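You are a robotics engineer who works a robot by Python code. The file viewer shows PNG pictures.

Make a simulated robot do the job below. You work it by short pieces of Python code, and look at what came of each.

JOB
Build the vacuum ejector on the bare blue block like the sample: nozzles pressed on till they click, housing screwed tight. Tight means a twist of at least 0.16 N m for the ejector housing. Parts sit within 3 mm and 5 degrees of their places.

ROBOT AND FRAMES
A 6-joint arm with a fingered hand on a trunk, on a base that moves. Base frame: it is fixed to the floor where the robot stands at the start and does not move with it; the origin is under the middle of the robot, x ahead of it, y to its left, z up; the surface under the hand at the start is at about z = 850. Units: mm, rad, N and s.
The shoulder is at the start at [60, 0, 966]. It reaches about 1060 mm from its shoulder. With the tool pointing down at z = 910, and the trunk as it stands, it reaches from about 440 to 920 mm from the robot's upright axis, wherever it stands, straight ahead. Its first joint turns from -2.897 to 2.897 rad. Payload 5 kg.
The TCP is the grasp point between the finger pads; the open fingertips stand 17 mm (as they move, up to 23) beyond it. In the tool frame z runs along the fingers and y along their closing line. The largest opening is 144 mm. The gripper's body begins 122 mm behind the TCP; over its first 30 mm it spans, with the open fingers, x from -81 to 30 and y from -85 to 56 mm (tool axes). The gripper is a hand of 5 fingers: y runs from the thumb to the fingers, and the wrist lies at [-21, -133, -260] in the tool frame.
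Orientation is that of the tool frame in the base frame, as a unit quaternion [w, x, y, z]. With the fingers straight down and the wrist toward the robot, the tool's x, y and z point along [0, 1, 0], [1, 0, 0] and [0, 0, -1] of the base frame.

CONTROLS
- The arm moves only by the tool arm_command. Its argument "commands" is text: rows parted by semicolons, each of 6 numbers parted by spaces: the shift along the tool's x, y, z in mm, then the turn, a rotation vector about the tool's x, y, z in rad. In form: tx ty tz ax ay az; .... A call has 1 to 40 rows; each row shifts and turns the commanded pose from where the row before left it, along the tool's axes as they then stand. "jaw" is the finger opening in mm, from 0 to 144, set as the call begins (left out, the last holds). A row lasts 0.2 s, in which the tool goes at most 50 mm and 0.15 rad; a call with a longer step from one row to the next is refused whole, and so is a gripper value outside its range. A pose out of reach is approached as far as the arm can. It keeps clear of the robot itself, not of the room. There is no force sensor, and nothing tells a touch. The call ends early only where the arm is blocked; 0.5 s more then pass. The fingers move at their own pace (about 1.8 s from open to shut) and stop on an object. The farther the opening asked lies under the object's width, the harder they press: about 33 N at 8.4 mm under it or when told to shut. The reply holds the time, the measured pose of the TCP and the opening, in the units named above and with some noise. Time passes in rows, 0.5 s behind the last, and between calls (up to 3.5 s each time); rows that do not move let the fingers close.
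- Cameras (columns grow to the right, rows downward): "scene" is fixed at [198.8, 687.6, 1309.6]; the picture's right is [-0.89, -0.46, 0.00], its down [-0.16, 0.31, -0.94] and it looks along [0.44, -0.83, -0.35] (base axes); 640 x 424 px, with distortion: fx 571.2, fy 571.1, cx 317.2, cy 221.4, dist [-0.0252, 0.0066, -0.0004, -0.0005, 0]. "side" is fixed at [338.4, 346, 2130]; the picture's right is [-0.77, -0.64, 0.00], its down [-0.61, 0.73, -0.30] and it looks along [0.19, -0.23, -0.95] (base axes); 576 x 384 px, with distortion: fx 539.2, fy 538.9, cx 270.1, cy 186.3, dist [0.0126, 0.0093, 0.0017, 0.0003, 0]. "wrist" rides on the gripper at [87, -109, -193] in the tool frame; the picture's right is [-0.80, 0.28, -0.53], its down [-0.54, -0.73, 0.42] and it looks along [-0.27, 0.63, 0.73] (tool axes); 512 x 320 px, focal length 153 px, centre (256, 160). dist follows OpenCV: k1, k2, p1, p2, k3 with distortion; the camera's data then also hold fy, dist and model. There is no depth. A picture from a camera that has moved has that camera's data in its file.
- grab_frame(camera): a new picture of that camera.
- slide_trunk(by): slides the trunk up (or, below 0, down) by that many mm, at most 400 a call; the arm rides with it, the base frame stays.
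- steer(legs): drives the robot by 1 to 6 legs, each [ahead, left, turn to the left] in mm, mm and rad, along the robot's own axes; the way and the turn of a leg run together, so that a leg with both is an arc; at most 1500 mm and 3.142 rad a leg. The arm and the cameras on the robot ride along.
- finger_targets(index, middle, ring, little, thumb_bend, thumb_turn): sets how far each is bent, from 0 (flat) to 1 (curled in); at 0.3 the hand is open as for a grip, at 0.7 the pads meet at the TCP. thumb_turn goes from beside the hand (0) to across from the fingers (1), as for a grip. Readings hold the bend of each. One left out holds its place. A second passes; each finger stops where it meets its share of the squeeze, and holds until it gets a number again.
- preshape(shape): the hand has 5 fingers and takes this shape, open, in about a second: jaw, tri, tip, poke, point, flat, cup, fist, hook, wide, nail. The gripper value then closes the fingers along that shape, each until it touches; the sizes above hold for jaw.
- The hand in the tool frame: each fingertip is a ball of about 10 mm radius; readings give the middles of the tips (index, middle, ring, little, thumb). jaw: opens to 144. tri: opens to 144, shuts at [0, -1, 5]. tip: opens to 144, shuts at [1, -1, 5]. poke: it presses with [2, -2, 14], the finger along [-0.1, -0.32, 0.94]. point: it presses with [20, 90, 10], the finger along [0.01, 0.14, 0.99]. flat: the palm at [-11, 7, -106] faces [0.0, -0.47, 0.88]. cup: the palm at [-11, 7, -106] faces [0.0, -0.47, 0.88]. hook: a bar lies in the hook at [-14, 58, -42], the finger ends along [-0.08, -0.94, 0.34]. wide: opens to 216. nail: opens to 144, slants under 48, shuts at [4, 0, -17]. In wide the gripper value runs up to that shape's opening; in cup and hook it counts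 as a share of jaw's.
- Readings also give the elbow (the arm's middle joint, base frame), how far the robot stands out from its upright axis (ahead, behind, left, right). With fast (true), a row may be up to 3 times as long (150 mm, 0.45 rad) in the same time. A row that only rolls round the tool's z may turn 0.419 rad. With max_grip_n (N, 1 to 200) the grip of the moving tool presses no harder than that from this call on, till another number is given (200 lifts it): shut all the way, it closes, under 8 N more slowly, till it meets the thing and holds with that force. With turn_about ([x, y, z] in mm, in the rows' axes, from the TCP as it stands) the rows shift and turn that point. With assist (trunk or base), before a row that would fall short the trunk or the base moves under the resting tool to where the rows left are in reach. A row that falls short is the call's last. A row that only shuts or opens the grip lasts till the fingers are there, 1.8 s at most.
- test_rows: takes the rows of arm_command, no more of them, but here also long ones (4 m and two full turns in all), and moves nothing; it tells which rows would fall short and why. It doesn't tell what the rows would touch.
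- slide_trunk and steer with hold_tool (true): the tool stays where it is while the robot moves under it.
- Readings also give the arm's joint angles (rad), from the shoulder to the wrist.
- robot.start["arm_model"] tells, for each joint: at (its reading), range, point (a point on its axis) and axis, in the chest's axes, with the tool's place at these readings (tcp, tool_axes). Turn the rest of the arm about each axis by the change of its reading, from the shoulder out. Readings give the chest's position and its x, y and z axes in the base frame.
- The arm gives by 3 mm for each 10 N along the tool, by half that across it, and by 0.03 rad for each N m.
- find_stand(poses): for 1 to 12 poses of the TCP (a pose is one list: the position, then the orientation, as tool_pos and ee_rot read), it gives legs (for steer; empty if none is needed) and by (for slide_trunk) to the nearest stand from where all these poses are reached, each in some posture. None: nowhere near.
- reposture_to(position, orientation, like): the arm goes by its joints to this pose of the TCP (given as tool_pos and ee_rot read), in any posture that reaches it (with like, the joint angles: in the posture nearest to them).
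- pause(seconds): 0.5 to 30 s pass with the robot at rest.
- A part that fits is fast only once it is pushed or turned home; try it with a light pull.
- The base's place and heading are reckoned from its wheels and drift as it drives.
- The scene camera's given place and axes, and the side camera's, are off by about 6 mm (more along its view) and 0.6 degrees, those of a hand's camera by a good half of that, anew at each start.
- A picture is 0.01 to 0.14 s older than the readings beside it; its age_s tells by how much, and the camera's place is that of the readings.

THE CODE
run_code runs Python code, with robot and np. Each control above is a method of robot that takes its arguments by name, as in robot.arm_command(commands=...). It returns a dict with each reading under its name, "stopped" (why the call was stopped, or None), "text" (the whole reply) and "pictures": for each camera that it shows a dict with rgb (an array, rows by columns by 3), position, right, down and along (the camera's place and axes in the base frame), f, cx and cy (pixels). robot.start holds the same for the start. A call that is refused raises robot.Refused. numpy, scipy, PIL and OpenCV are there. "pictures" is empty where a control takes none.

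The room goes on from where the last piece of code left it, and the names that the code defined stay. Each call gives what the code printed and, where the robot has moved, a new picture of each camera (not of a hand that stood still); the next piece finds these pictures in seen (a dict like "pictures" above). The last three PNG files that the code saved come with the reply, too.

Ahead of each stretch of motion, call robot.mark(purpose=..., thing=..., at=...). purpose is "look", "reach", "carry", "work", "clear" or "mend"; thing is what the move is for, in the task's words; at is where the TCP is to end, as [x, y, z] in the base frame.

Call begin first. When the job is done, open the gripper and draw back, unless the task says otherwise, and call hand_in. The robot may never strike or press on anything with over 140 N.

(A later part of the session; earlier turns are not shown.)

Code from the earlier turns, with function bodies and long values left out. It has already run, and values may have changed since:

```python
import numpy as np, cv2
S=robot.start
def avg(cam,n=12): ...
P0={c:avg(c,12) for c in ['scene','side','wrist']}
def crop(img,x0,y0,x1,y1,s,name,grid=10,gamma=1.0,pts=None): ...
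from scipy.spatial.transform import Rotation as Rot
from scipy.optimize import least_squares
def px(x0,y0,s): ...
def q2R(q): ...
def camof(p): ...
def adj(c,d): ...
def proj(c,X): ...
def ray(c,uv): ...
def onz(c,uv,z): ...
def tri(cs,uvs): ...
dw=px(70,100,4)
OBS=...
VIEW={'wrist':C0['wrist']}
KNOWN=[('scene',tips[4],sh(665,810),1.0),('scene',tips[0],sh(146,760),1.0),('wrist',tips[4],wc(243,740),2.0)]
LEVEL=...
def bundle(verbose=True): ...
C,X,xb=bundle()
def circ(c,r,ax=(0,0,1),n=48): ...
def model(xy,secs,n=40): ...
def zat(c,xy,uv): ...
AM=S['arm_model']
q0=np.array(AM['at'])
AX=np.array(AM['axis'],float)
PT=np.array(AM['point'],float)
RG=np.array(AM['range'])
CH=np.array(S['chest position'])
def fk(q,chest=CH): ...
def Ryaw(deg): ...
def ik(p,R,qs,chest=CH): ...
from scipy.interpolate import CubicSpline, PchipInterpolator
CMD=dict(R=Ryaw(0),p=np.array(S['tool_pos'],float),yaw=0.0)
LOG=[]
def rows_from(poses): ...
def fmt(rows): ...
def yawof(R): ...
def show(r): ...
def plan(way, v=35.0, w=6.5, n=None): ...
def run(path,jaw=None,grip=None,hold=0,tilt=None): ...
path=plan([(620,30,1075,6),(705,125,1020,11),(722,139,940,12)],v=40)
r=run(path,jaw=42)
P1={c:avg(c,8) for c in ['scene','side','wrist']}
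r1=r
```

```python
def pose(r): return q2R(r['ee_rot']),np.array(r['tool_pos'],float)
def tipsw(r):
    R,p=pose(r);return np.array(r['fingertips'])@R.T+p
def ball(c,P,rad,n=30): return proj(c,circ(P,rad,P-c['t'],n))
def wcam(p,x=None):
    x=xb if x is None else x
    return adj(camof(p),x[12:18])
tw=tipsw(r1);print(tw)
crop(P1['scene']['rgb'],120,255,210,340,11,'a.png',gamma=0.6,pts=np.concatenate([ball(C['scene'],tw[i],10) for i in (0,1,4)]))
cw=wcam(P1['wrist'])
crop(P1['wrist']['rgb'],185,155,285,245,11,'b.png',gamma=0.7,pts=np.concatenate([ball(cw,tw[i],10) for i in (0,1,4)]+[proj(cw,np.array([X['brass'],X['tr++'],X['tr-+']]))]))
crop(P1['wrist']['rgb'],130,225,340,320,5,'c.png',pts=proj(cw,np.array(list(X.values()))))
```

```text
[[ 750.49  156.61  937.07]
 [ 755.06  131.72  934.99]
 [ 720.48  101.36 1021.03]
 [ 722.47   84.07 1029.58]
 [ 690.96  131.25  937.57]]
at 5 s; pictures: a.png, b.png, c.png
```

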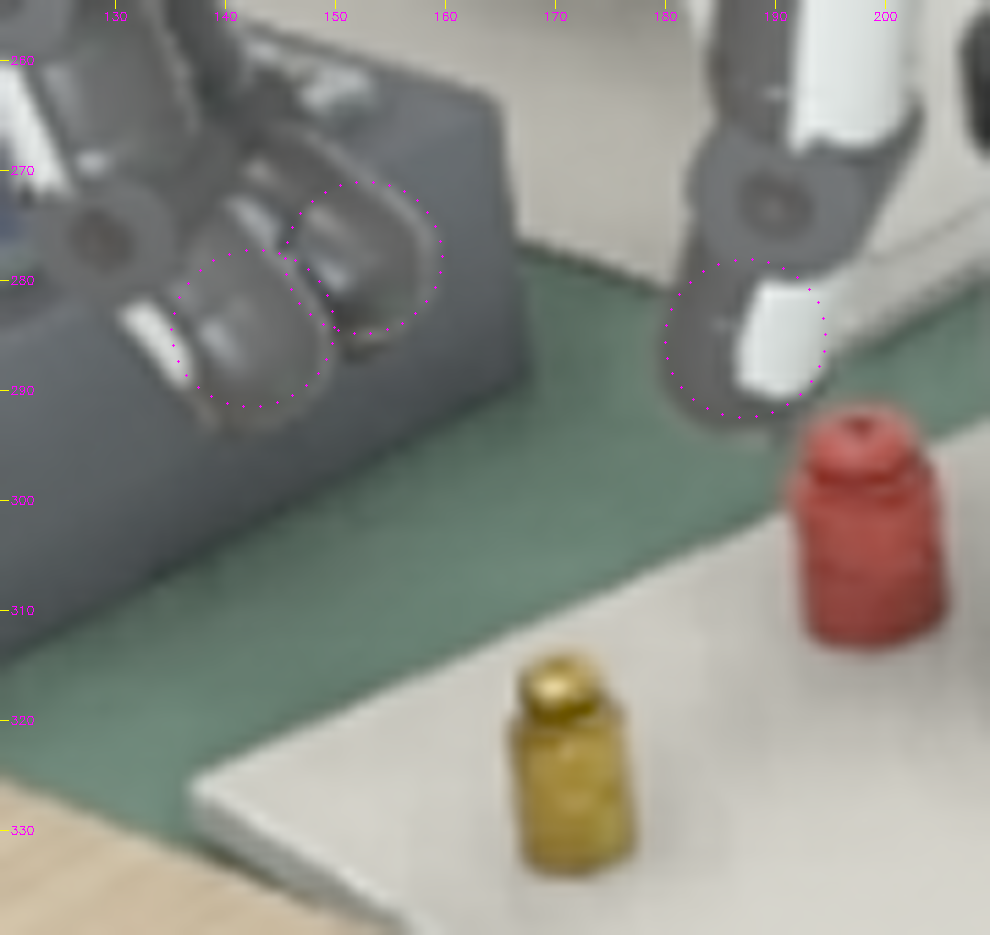

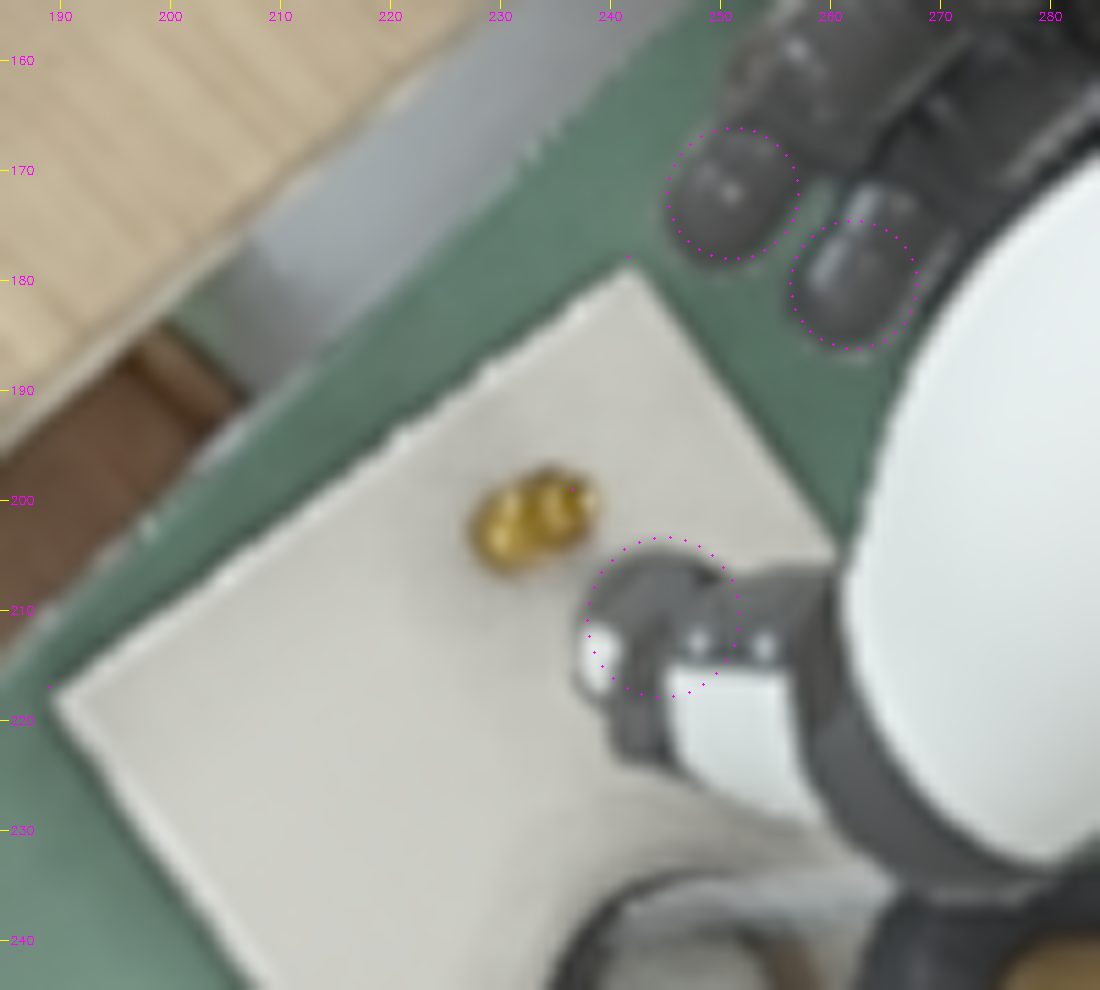

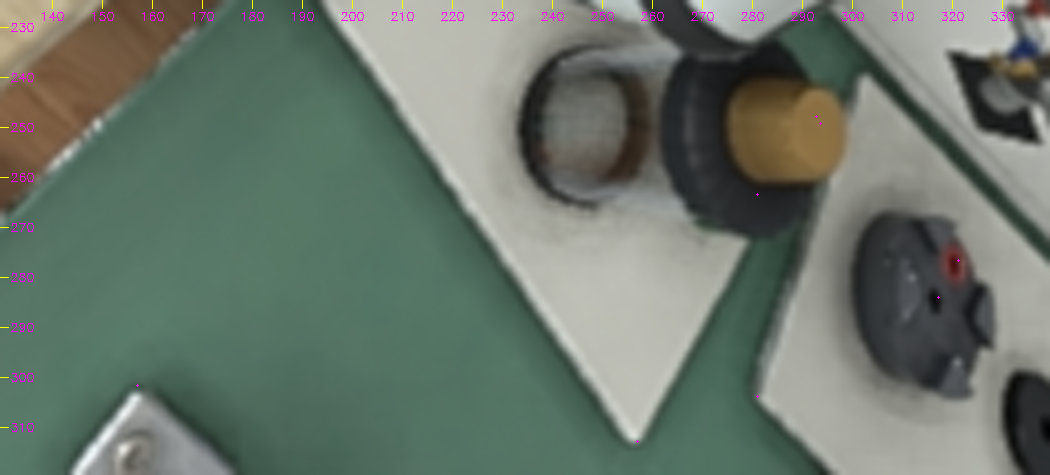

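```python
crop(P1['wrist']['rgb'],0,40,190,170,6,'a.png',pts=proj(cw,np.array(list(X.values()))))
crop(P1['side']['rgb'],165,155,235,205,14,'b.png',gamma=0.6,pts=np.concatenate([ball(C['side'],tw[i],10) for i in (0,1,4)]))
crop(P0['wrist']['rgb'],0,0,190,100,6,'c.png',pts=proj(C['wrist'],np.array(list(X.values()))))
```

```text
at 5 s; pictures: a.png, b.png, c.png
```

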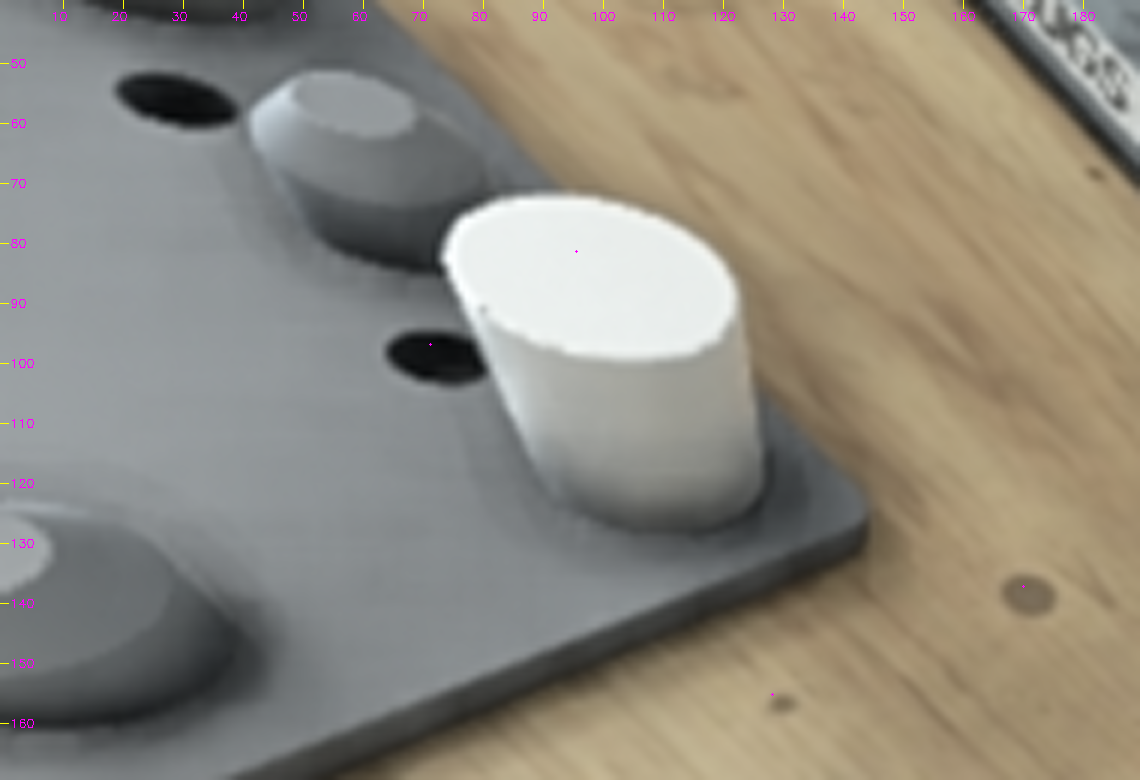

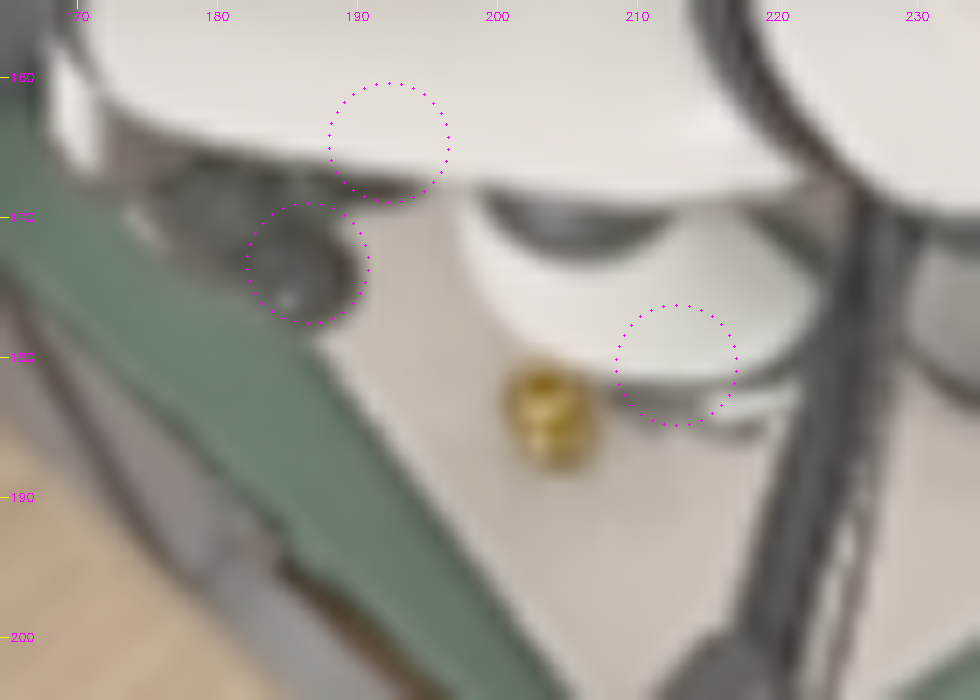

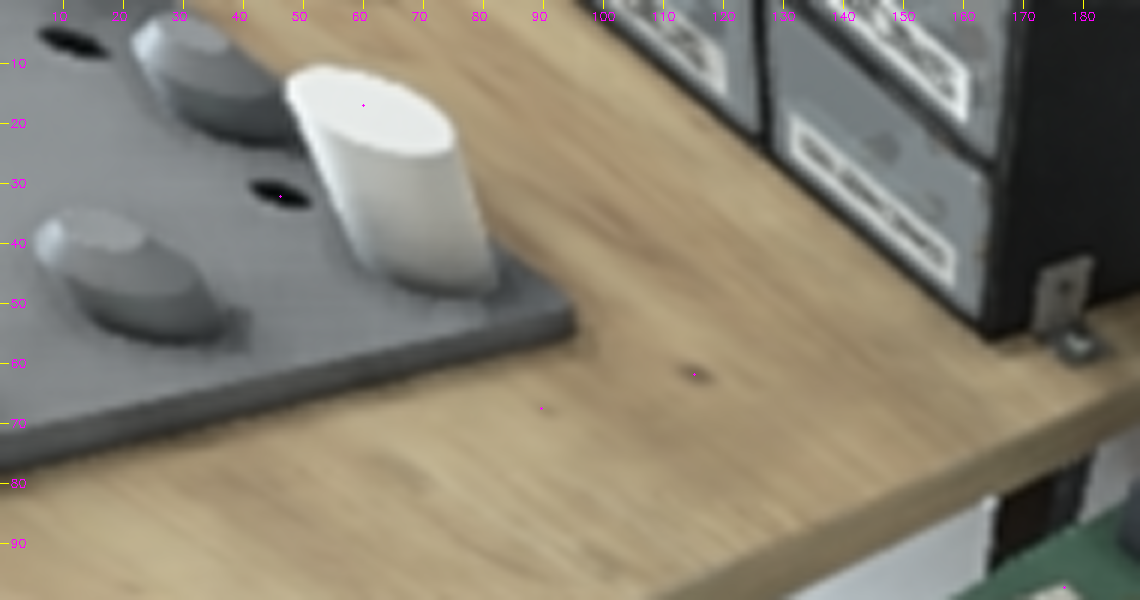

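```python
VIEW['w1']=camof(P1['wrist'])
a=px(185,155,11);b=px(130,225,5);c=px(0,40,6);d=px(0,0,6);e=px(120,255,11);g=px(165,155,14)
for k,uv in {'brass':a(574,500),'tr++':a(631,264),'tr-+':a(48,701),'tr--':b(635,447),'pl+-':b(138,389),'t2b':b(759,400),'sil':b(818,131),'redhole':b(955,264),'hubhole':b(936,300),'knot':c(1028,595),'knot2':c(782,703),'hole':c(443,357),'wtop':c(592,274)}.items(): OBS[k]['w1']=uv
OBS['knot']['wrist']=d(696,375);OBS['hole']['wrist']=d(280,193);OBS['wtop']['wrist']=d(371,110)
OBS['hole2']=dict(wrist=d(73,43),w1=c(177,100),side=dw(217,793))
OBS['tr++']['scene']=e(186,787)
LEVEL.append(['hole','hole2'])
KNOWN+=[('scene',tw[4],e(743,347),0.6),('scene',tw[0],e(250,341),0.7),('scene',tw[1],e(359,269),0.7),
 ('w1',tw[0],a(728,202),0.6),('w1',tw[1],a(849,289),0.6),('w1',tw[4],a(658,629),0.7),('side',tw[0],g(303,272),0.6)]
KNOWN=[k for k in KNOWN if k[0]!='wrist']
C,X,xb=bundle()
```

```text
cost 555.4901556686445
[[ 7.02  4.82  8.67 -0.4  -0.06  0.76]
 [-2.22  1.5   0.75 -0.07  0.07  0.45]
 [ 3.6  -3.93 -7.68 -0.5   0.05 -0.15]
 [-0.07  0.12  0.14 -0.04  0.03 -0.  ]
 [ 0.14 -0.2  -0.2   0.02 -0.03 -0.01]]
pl++ [559.68 140.77 855.22] [0.8 0.9 1. ] [[-0.3, 0.1], [0.4, 0.1], [0.1, 0.2]]
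pl-+ [485.39 147.38 855.32] [0.8 1.  1. ] [[0.1, 0.4], [-0.2, -0.6], [-0.0, 0.1]]
pl-- [476.62  48.19 855.22] [0.8 1.1 1. ] [[0.0, 0.1], [-0.0, -0.0], [0.1, -0.0]]
pl+- [588.71  71.5  854.87] [1.2 1.4 1.1] [[-19.2, 0.1], [-1.8, -16.1], [55.4, 1.3]]
spig [518.62  94.53 904.82] [0.8 0.9 1.1] [[-0.1, -0.1], [0.0, 0.2], [0.1, 0.1]]
tr++ [782.45 148.6  857.65] [1.  0.8 1. ] [[-0.1, -0.1], [0.1, -0.1], [-0.1, 0.3], [-0.0, -0.1]]
tr+- [736.46 -35.32 857.64] [1.2 1.1 1. ] [[-0.0, 0.0], [0.0, 0.0]]
tr-- [609.9   -3.7  857.62] [0.9 1.  1. ] [[0.7, -0.0], [-0.0, 0.0], [-0.1, -0.5], [0.0, -0.2]]
tr-+ [655.8  180.15 857.6 ] [0.8 0.8 1. ] [[0.3, 0.1], [-0.2, -0.2], [0.2, -0.1]]
brass [721.81 137.72 885.9 ] [0.9 0.8 1.1] [[0.2, 0.0], [-0.1, 0.1], [0.4, -0.2], [-0.1, -0.0]]
red [725.4   70.43 889.1 ] [1.2 1.2 1.3] [[-0.0, -0.0], [0.0, 0.0]]
green [684.11   4.67 887.66] [1.1 1.1 1.2] [[-0.5, -0.1], [0.4, 0.3], [0.1, 0.4]]
sil [673.82  65.82 982.09] [0.8 0.9 1. ] [[-0.0, -0.2], [0.2, 0.3], [0.3, 0.1], [-0.1, -0.1]]
b1 [ 555.66 -126.71  861.12] [1.  1.3 1.1] [[-0.0, 0.1], [-0.1, -0.0], [0.0, 0.2]]
b2 [ 484.36 -121.44  861.04] [1.  1.3 1.1] [[-0.0, -0.1], [0.1, -0.1], [-0.2, -0.1]]
b3 [ 475.74 -222.74  861.1 ] [1.2 1.6 1.1] [[-0.0, 0.1], [0.0, -0.0]]
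b4 [ 548.27 -228.57  861.07] [1.3 1.5 1.1] [[0.0, 0.2], [0.3, -0.1]]
redhole [ 719.86 -108.3   876.76] [1.1 1.3 1.3] [[-0.0, 0.1], [0.1, -0.0], [-0.0, -0.1], [0.0, -0.0]]
hubhole [ 702.72 -100.5   877.07] [1.1 1.2 1.2] [[-0.1, -0.1], [-0.0, 0.0], [-0.0, 0.2], [-0.0, 0.0]]
yhole [ 650.11 -346.    871.27] [1.6 2.1 1.7] [[0.0, 0.0], [-0.1, -0.0]]
nut [ 438.42 -369.52  874.98] [1.4 2.6 1.8] [[0.0, -0.0], [0.0, -0.0]]
t3a [ 403.18 -452.71  857.56] [1.5 2.3 1. ] [[-0.1, -0.4], [-0.3, 0.1]]
t3b [ 413.26 -328.83  857.64] [1.3 1.8 1. ] [[-0.1, 0.0], [-0.0, 0.1]]
t2a [ 607.51 -462.46  857.73] [1.7 2.1 1. ] [[0.3, 0.4], [-0.2, -0.3]]
t2b [640.73 -45.29 857.67] [1.  1.1 1. ] [[0.4, -0.3], [0.2, -0.3], [-0.4, -0.0]]
knot [719.92 289.87 899.94] [0.9 0.7 1. ] [[0.0, 0.0], [0.0, 0.1], [0.1, -0.1], [0.0, -0.0]]
knot2 [659.74 298.64 899.94] [0.8 0.7 1. ] [[-0.0, 0.0], [-0.1, -0.2], [-0.1, 0.1]]
hole [666.03 389.26 913.88] [0.9 0.8 1. ] [[-0.2, -0.2], [0.1, 0.1], [-0.2, -0.1], [0.3, 0.4]]
wtop [676.53 351.99 968.21] [0.9 0.7 1. ] [[0.3, 0.3], [-0.1, -0.3], [0.2, -0.2], [-0.3, -0.1]]
ytop [514.94 365.49 968.14] [1. 1. 1.] [[0.1, -0.1], [-0.4, 0.1]]
hole2 [671.26 456.6  913.95] [1.  1.  1.1] [[0.0, 0.1], [-0.0, -0.0], [-0.1, 0.0]]
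scene [ 0.03 -0.1 ]
scene [0.34 0.91]
scene [-0.2  -0.19]
scene [-0.21 -0.5 ]
scene [-0.08 -0.36]
w1 [-0.16  0.16]
w1 [-0.25  0.45]
w1 [-0.21 -0.31]
side [ 0.09 -0.18]
at 5 s; pictures: none, as the robot has not moved
```

```python
OBS['pl++']['w1']=OBS['pl+-'].pop('w1')
C,X,xb=bundle(False)
print(xb[:30].reshape(-1,6)*[1,1,1,57.3,57.3,57.3])
for k in ['pl++','spig','tr++','brass','red','green','sil','knot']: print(k,X[k])
zt=X['tr++'][2]
M=np.concatenate([
 model(X['brass'],[(zt,15),(zt+21,15),(zt+28,9)],24),
 model(X['red'],[(zt,20),(zt+24,20),(zt+31,14)],24),
 model(X['green'],[(zt,26),(zt+30,26)],24),
 model(X['sil'],[(zt,48),(zt+10,48),(zt+88,48),(zt+100,48),(zt+124,20)])])
crop(P0['scene']['rgb'],155,230,275,350,9,'a.png',pts=proj(C['scene'],M))
crop(P1['wrist']['rgb'],215,185,310,280,11,'b.png',pts=proj(C['w1'],M))
# thumb outline in the tool frame (plane x=0)
R,p=pose(r1);h=px(110,130,5)
def ontoolx(c,uv,x,R,p):
    d=ray(c,uv);t=(x-(c['t']-p)@R[:,0])/(d@R[:,0]);return R.T@(c['t']+t*d-p)
for nm,uv,x in [('bulbL',(265,360),0),('bulbR',(440,400),0),('mcpL',(378,560),0),('mcpR',(487,545),0),('ipR',(468,690),0),('heel',(530,262),-10),('idxPIP',(12,620),12),('idxMCP',(30,370),12),('palm',(150,428),12),('littlePIP',(205,570),-55)]:
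    print(nm,ontoolx(C['scene'],h(*uv),x,R,p))
```

```text
[[ 7.01  3.38  9.39 -0.49 -0.07  0.7 ]
 [-2.25  0.39  1.5  -0.11  0.07  0.44]
 [ 3.28 -3.56 -7.39 -0.45  0.1  -0.12]
 [-0.06  0.17  0.1  -0.05  0.02 -0.01]
 [ 0.13 -0.25 -0.16  0.03 -0.02  0.  ]]
pl++ [559.48 140.76 855.83]
spig [518.7   94.3  905.02]
tr++ [782.53 148.46 857.46]
brass [721.84 137.64 885.86]
red [725.47  70.25 888.93]
green [684.19   4.53 887.52]
sil [673.87  65.84 981.91]
knot [719.9  289.63 900.05]
bulbL [   0.     -9.6  -118.71]
bulbR [   0.    -60.2  -111.38]
mcpL [  0.   -37.02 -63.67]
mcpR [  0.   -70.02 -71.17]
ipR [  0.   -60.31 -27.49]
heel [ -10.    -84.42 -147.74]
idxPIP [ 12.    72.91 -39.75]
idxMCP [  12.     54.96 -115.03]
palm [  12.     20.23 -101.25]
littlePIP [-55.    53.19 -29.48]
at 5 s; pictures: a.png, b.png
```

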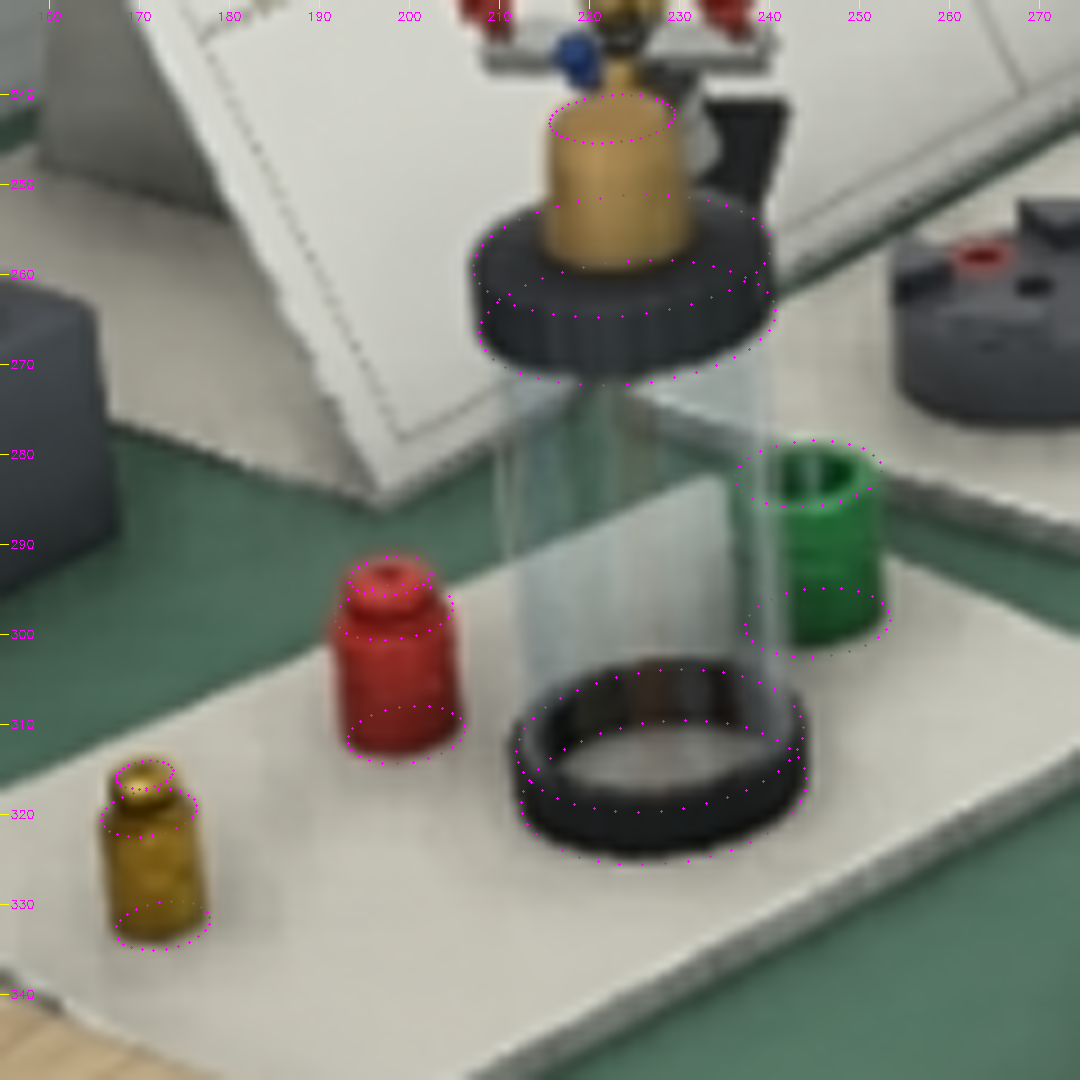

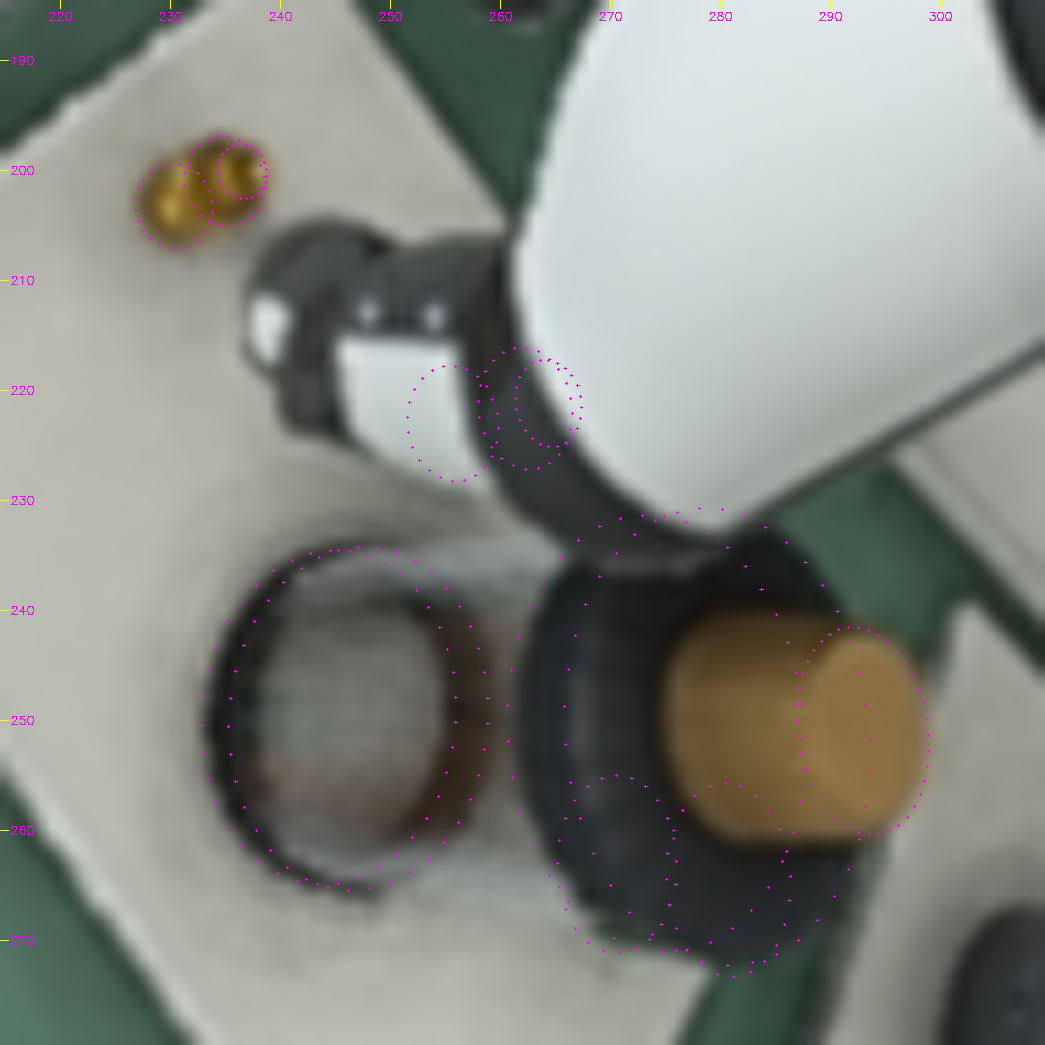

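```python
tgt=X['brass'].copy();tgt[:2]-=(Ryaw(12)@np.array([-0.6,2.1,0]))[:2];tgt[2]=877.5
print(tgt)
robot.mark(purpose='reach',thing='brass nozzle',at=tgt.tolist())
r=run(plan([(tgt[0],tgt[1]+0.3,tgt[2],12)],v=18),hold=1)
P2={c:avg(c,6) for c in ['scene','wrist']};r2=r
tw=tipsw(r);print(tw)
crop(P2['scene']['rgb'],120,270,230,350,10,'a.png',gamma=0.7,pts=np.concatenate([ball(C['scene'],tw[i],10) for i in (0,1,4)]))
cw=wcam(P2['wrist'])
Mb=model(X['brass'],[(zt,15),(zt+21,15),(zt+28,9)],24)
crop(P2['wrist']['rgb'],210,155,300,245,11,'b.png',gamma=0.7,pts=np.concatenate([ball(cw,tw[i],10) for i in (0,1,4)]+[proj(cw,Mb)]))
```

```text
[719.66 137.79 877.5 ]
t 6.2 stopped None pos [718.9 136.9 877.2] err [-0.76 -1.19 -0.3 ] roterr(deg) [0.04 0.41 0.02] yaw 12.0 w 40.8
 tips [[12.0, 31.5, 4.3], [-13.3, 30.8, 6.3], [-35.5, -9.8, -79.6], [-52.8, -11.5, -88.2], [-0.4, -32.0, 4.1]] bend [0.58, 0.58, 0.95, 0.96, 0.59, 1.0]
 q [-0.161, 0.342, 0.0, 1.688, -0.07, 0.548, -0.239] trunk [-375.0, 215.0] [-0.2, -0.7, -0.002]
[[747.18 155.2  872.71]
 [751.75 130.31 870.66]
 [717.28 100.08 956.79]
 [719.28  82.8  965.36]
 [687.66 129.85 873.32]]
at 6 s; pictures: scene, wrist, side, a.png, b.png
```

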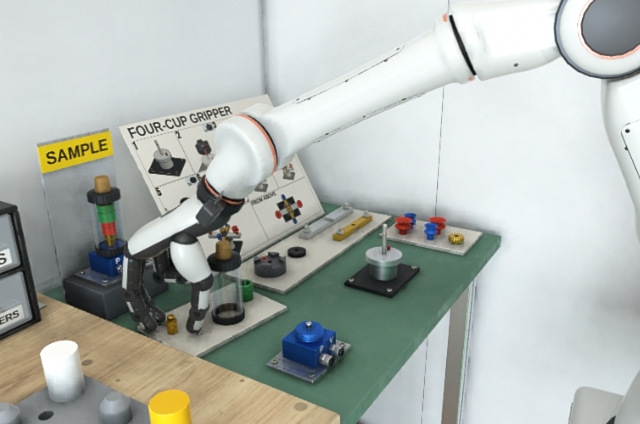

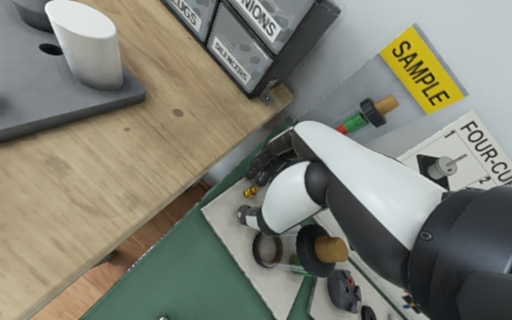

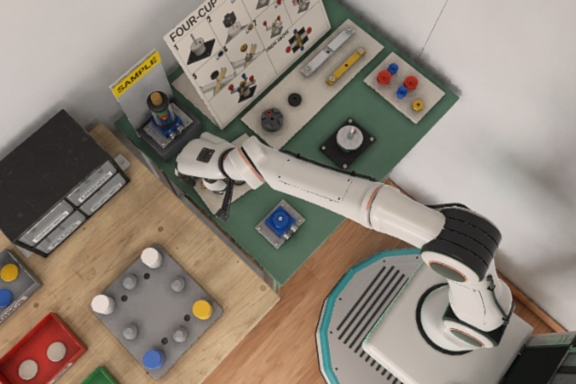

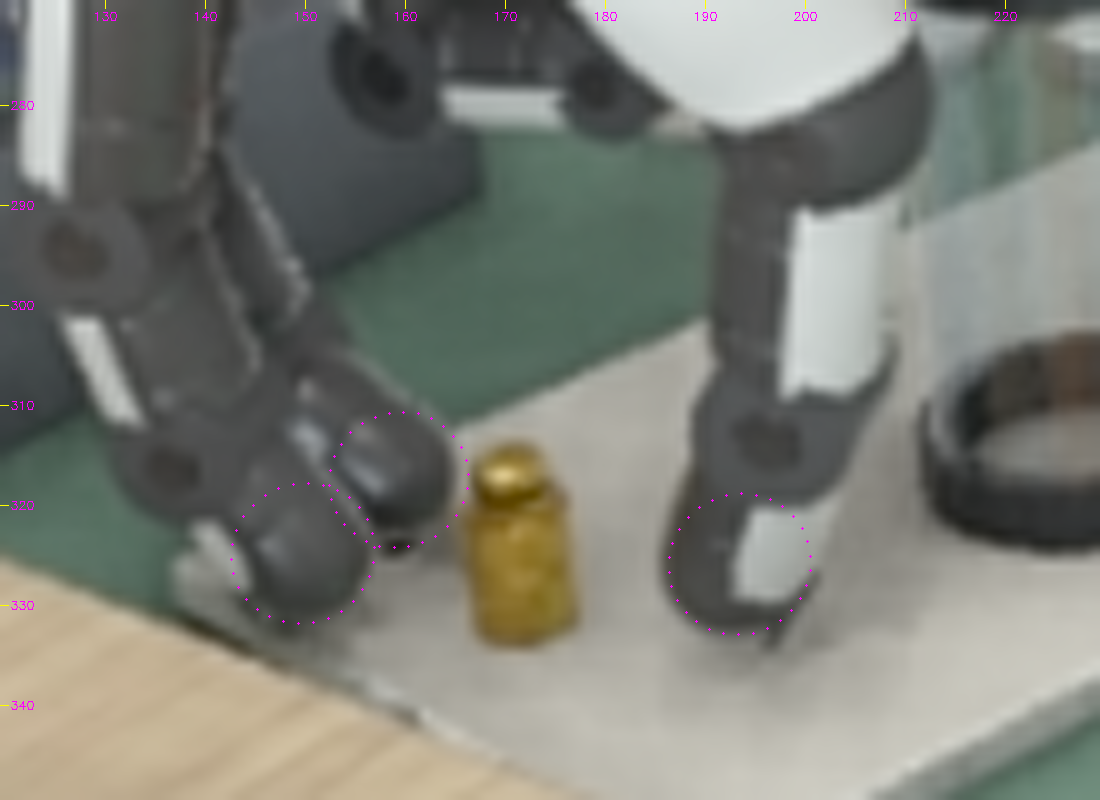

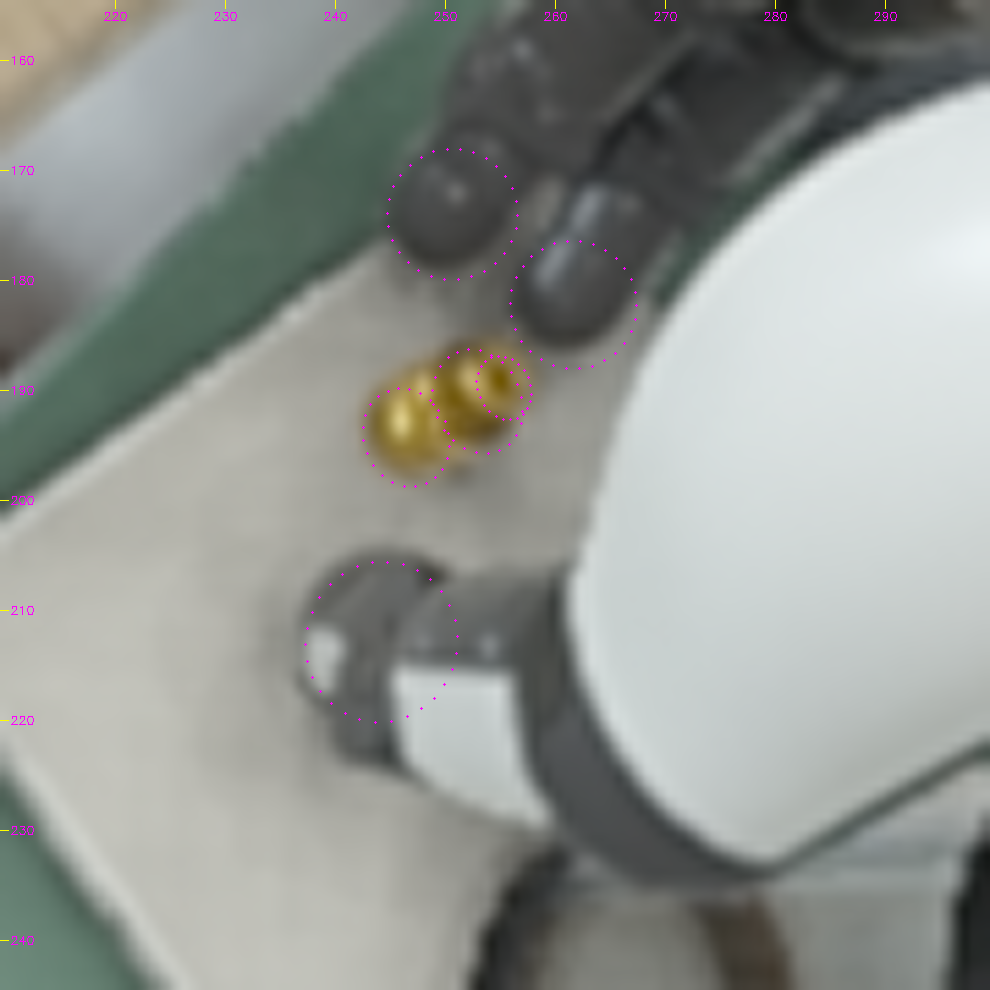

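```python
r=run([np.r_[CMD['p']+[0.6,0.7,0.2],12]],jaw=0,grip=18,hold=5)
P3={c:avg(c,6) for c in ['scene','wrist']};r3=r
tw=tipsw(r);print(tw)
crop(P3['scene']['rgb'],120,270,230,350,10,'a.png',gamma=0.7,pts=np.concatenate([proj(C['scene'],Mb)]))
cw=wcam(P3['wrist'])
crop(P3['wrist']['rgb'],210,155,300,245,11,'b.png',gamma=0.7,pts=np.concatenate([proj(cw,Mb)]))
```

```text
t 8.9 stopped None pos [720.4 137.6 878.5] err [ 0.14 -1.19  0.8 ] roterr(deg) [0.13 0.34 0.02] yaw 12.0 w 6.5
 tips [[11.4, 11.2, 5.9], [-12.3, 11.1, 4.8], [-34.7, -9.6, -89.6], [-52.0, -9.2, -97.7], [0.3, -14.7, 3.8]] bend [0.7, 0.7, 1.0, 1.0, 0.67, 1.0]
 q [-0.162, 0.344, 0.0, 1.682, -0.073, 0.55, -0.236] trunk [-375.0, 215.0] [-0.2, -0.7, -0.002]
[[728.95 151.1  872.58]
 [733.79 127.89 873.6 ]
 [718.77 101.46 968.03]
 [722.81  84.61 976.07]
 [705.94 134.84 874.78]]
at 9 s; pictures: scene, wrist, side, a.png, b.png
```

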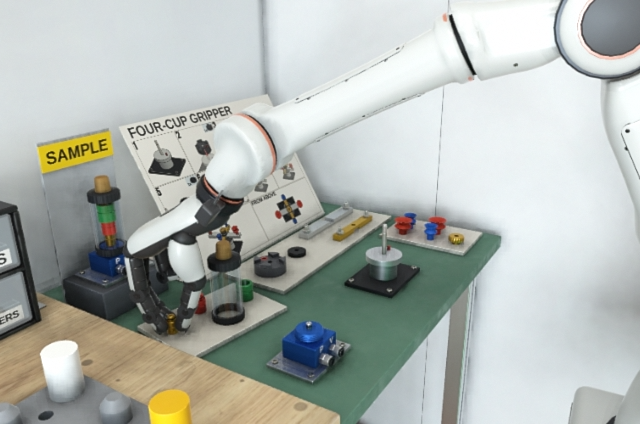

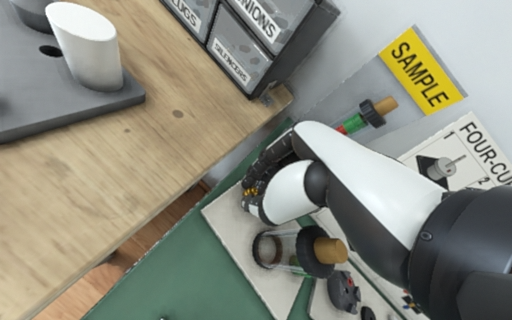

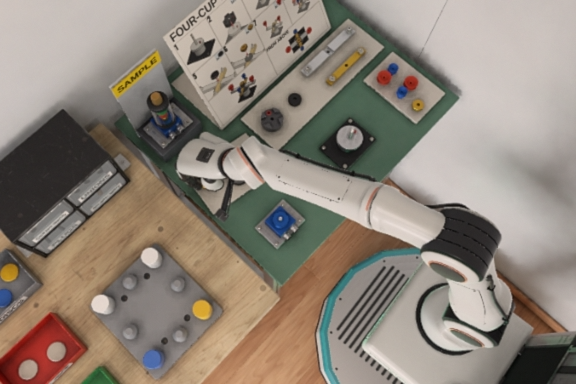

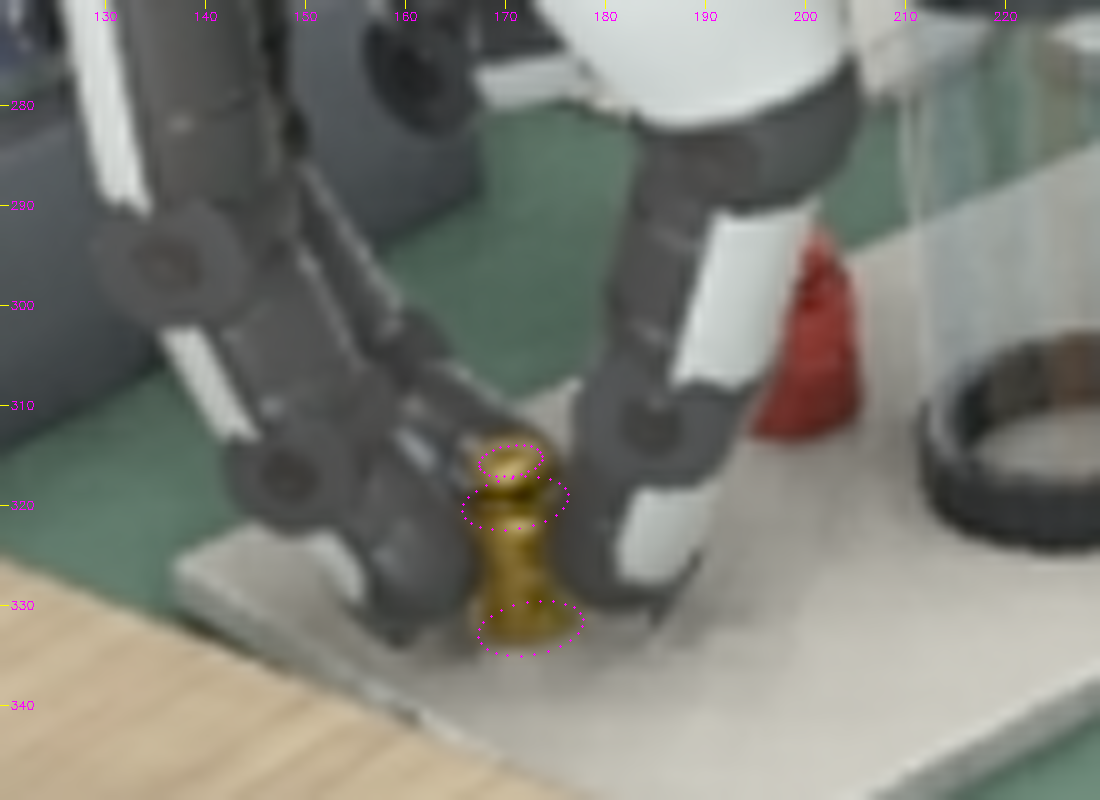

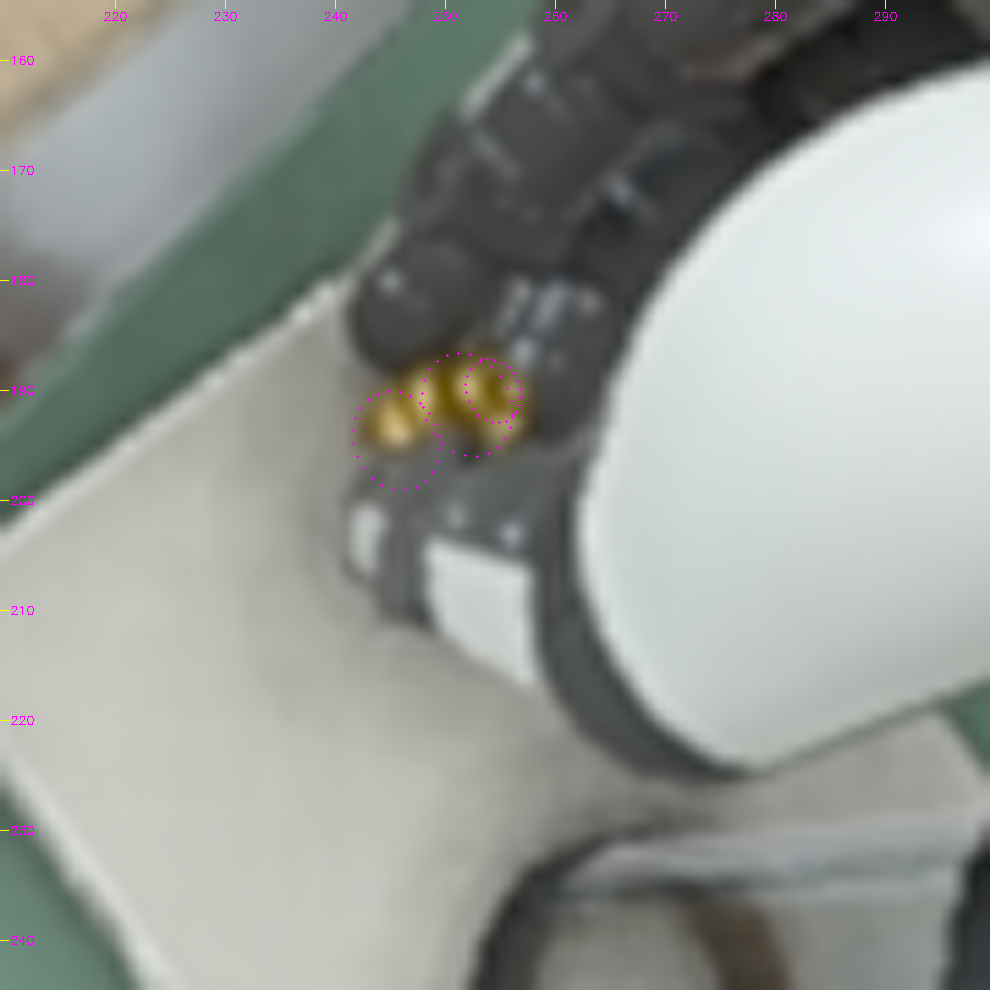

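```python
R,p=pose(r3);ob=R.T@(np.r_[X['brass'][:2],zt]-p);print(ob)
tg=X['spig']+[0,0,5]-Ryaw(12)@ob;print(tg)
robot.mark(purpose='carry',thing='brass nozzle',at=tg.tolist())
p=CMD['p']
path=plan([(p[0],p[1],925,12),(700,141,968,12),(620,130,978,12),(535,100,960,12),(tg[0],tg[1]+1,tg[2],12)],v=30)
print(path)
r=run(path,hold=1)
P4={c:avg(c,8) for c in ['scene','wrist','side']};r4=r
def held(r,o,secs,n=24):
    R,p=pose(r);return np.concatenate([circ(p+R@(o-[0,0,z]),d/2,R[:,2],n) for z,d in secs])
SB=[(0,15),(21,15),(28,9)]
def Mblock(): 
    zs=X['spig'][2];return model(X['spig'],[(zs,8),(zs-8,38)])
MM=np.concatenate([held(r,ob,SB),Mblock()])
crop(P4['scene']['rgb'],270,275,350,355,12,'a.png',gamma=0.7,pts=proj(C['scene'],MM))
cw=wcam(P4['wrist'])
crop(P4['wrist']['rgb'],195,155,285,245,11,'b.png',gamma=0.7,pts=proj(cw,MM))
crop(P4['side']['rgb'],245,185,315,255,14,'c.png',gamma=0.7,pts=proj(C['side'],MM))
```

```text
[-0.33  1.53 21.03]
[517.14  94.3  931.05]
[[720.26 138.79 884.86  12.  ]
 [720.26 138.79 905.77  12.  ]
 [719.44 138.95 932.91  12.  ]
 [707.29 140.63 961.47  12.  ]
 [689.16 140.44 971.23  12.  ]
 [661.73 137.12 975.6   12.  ]
 [631.36 132.16 977.79  12.  ]
 [603.97 125.86 977.34  12.  ]
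 [576.07 115.78 973.48  12.  ]
 [550.45 105.44 966.68  12.  ]
 [530.8   98.81 956.58  12.  ]
 [520.1   95.97 938.16  12.  ]
 [517.14  95.3  931.05  12.  ]]
t 12.2 stopped None pos [518.5  93.  932.8] err [ 1.36 -2.3   1.75] roterr(deg) [ 0.25 -0.06  0.09] yaw 12.1 w 0.0
 tips [[11.7, 6.6, 5.1], [-13.1, 5.2, 5.1], [-35.3, -10.0, -83.2], [-51.0, -11.5, -93.2], [-1.2, -6.8, 3.7]] bend [0.71, 0.71, 0.97, 0.98, 0.7, 1.0]
 q [-0.133, -0.276, 0.0, 2.25, -0.061, 0.607, -0.298] trunk [-375.0, 215.0] [-0.2, -0.7, -0.002]
at 13 s; pictures: scene, wrist, side, a.png, b.png, c.png
```

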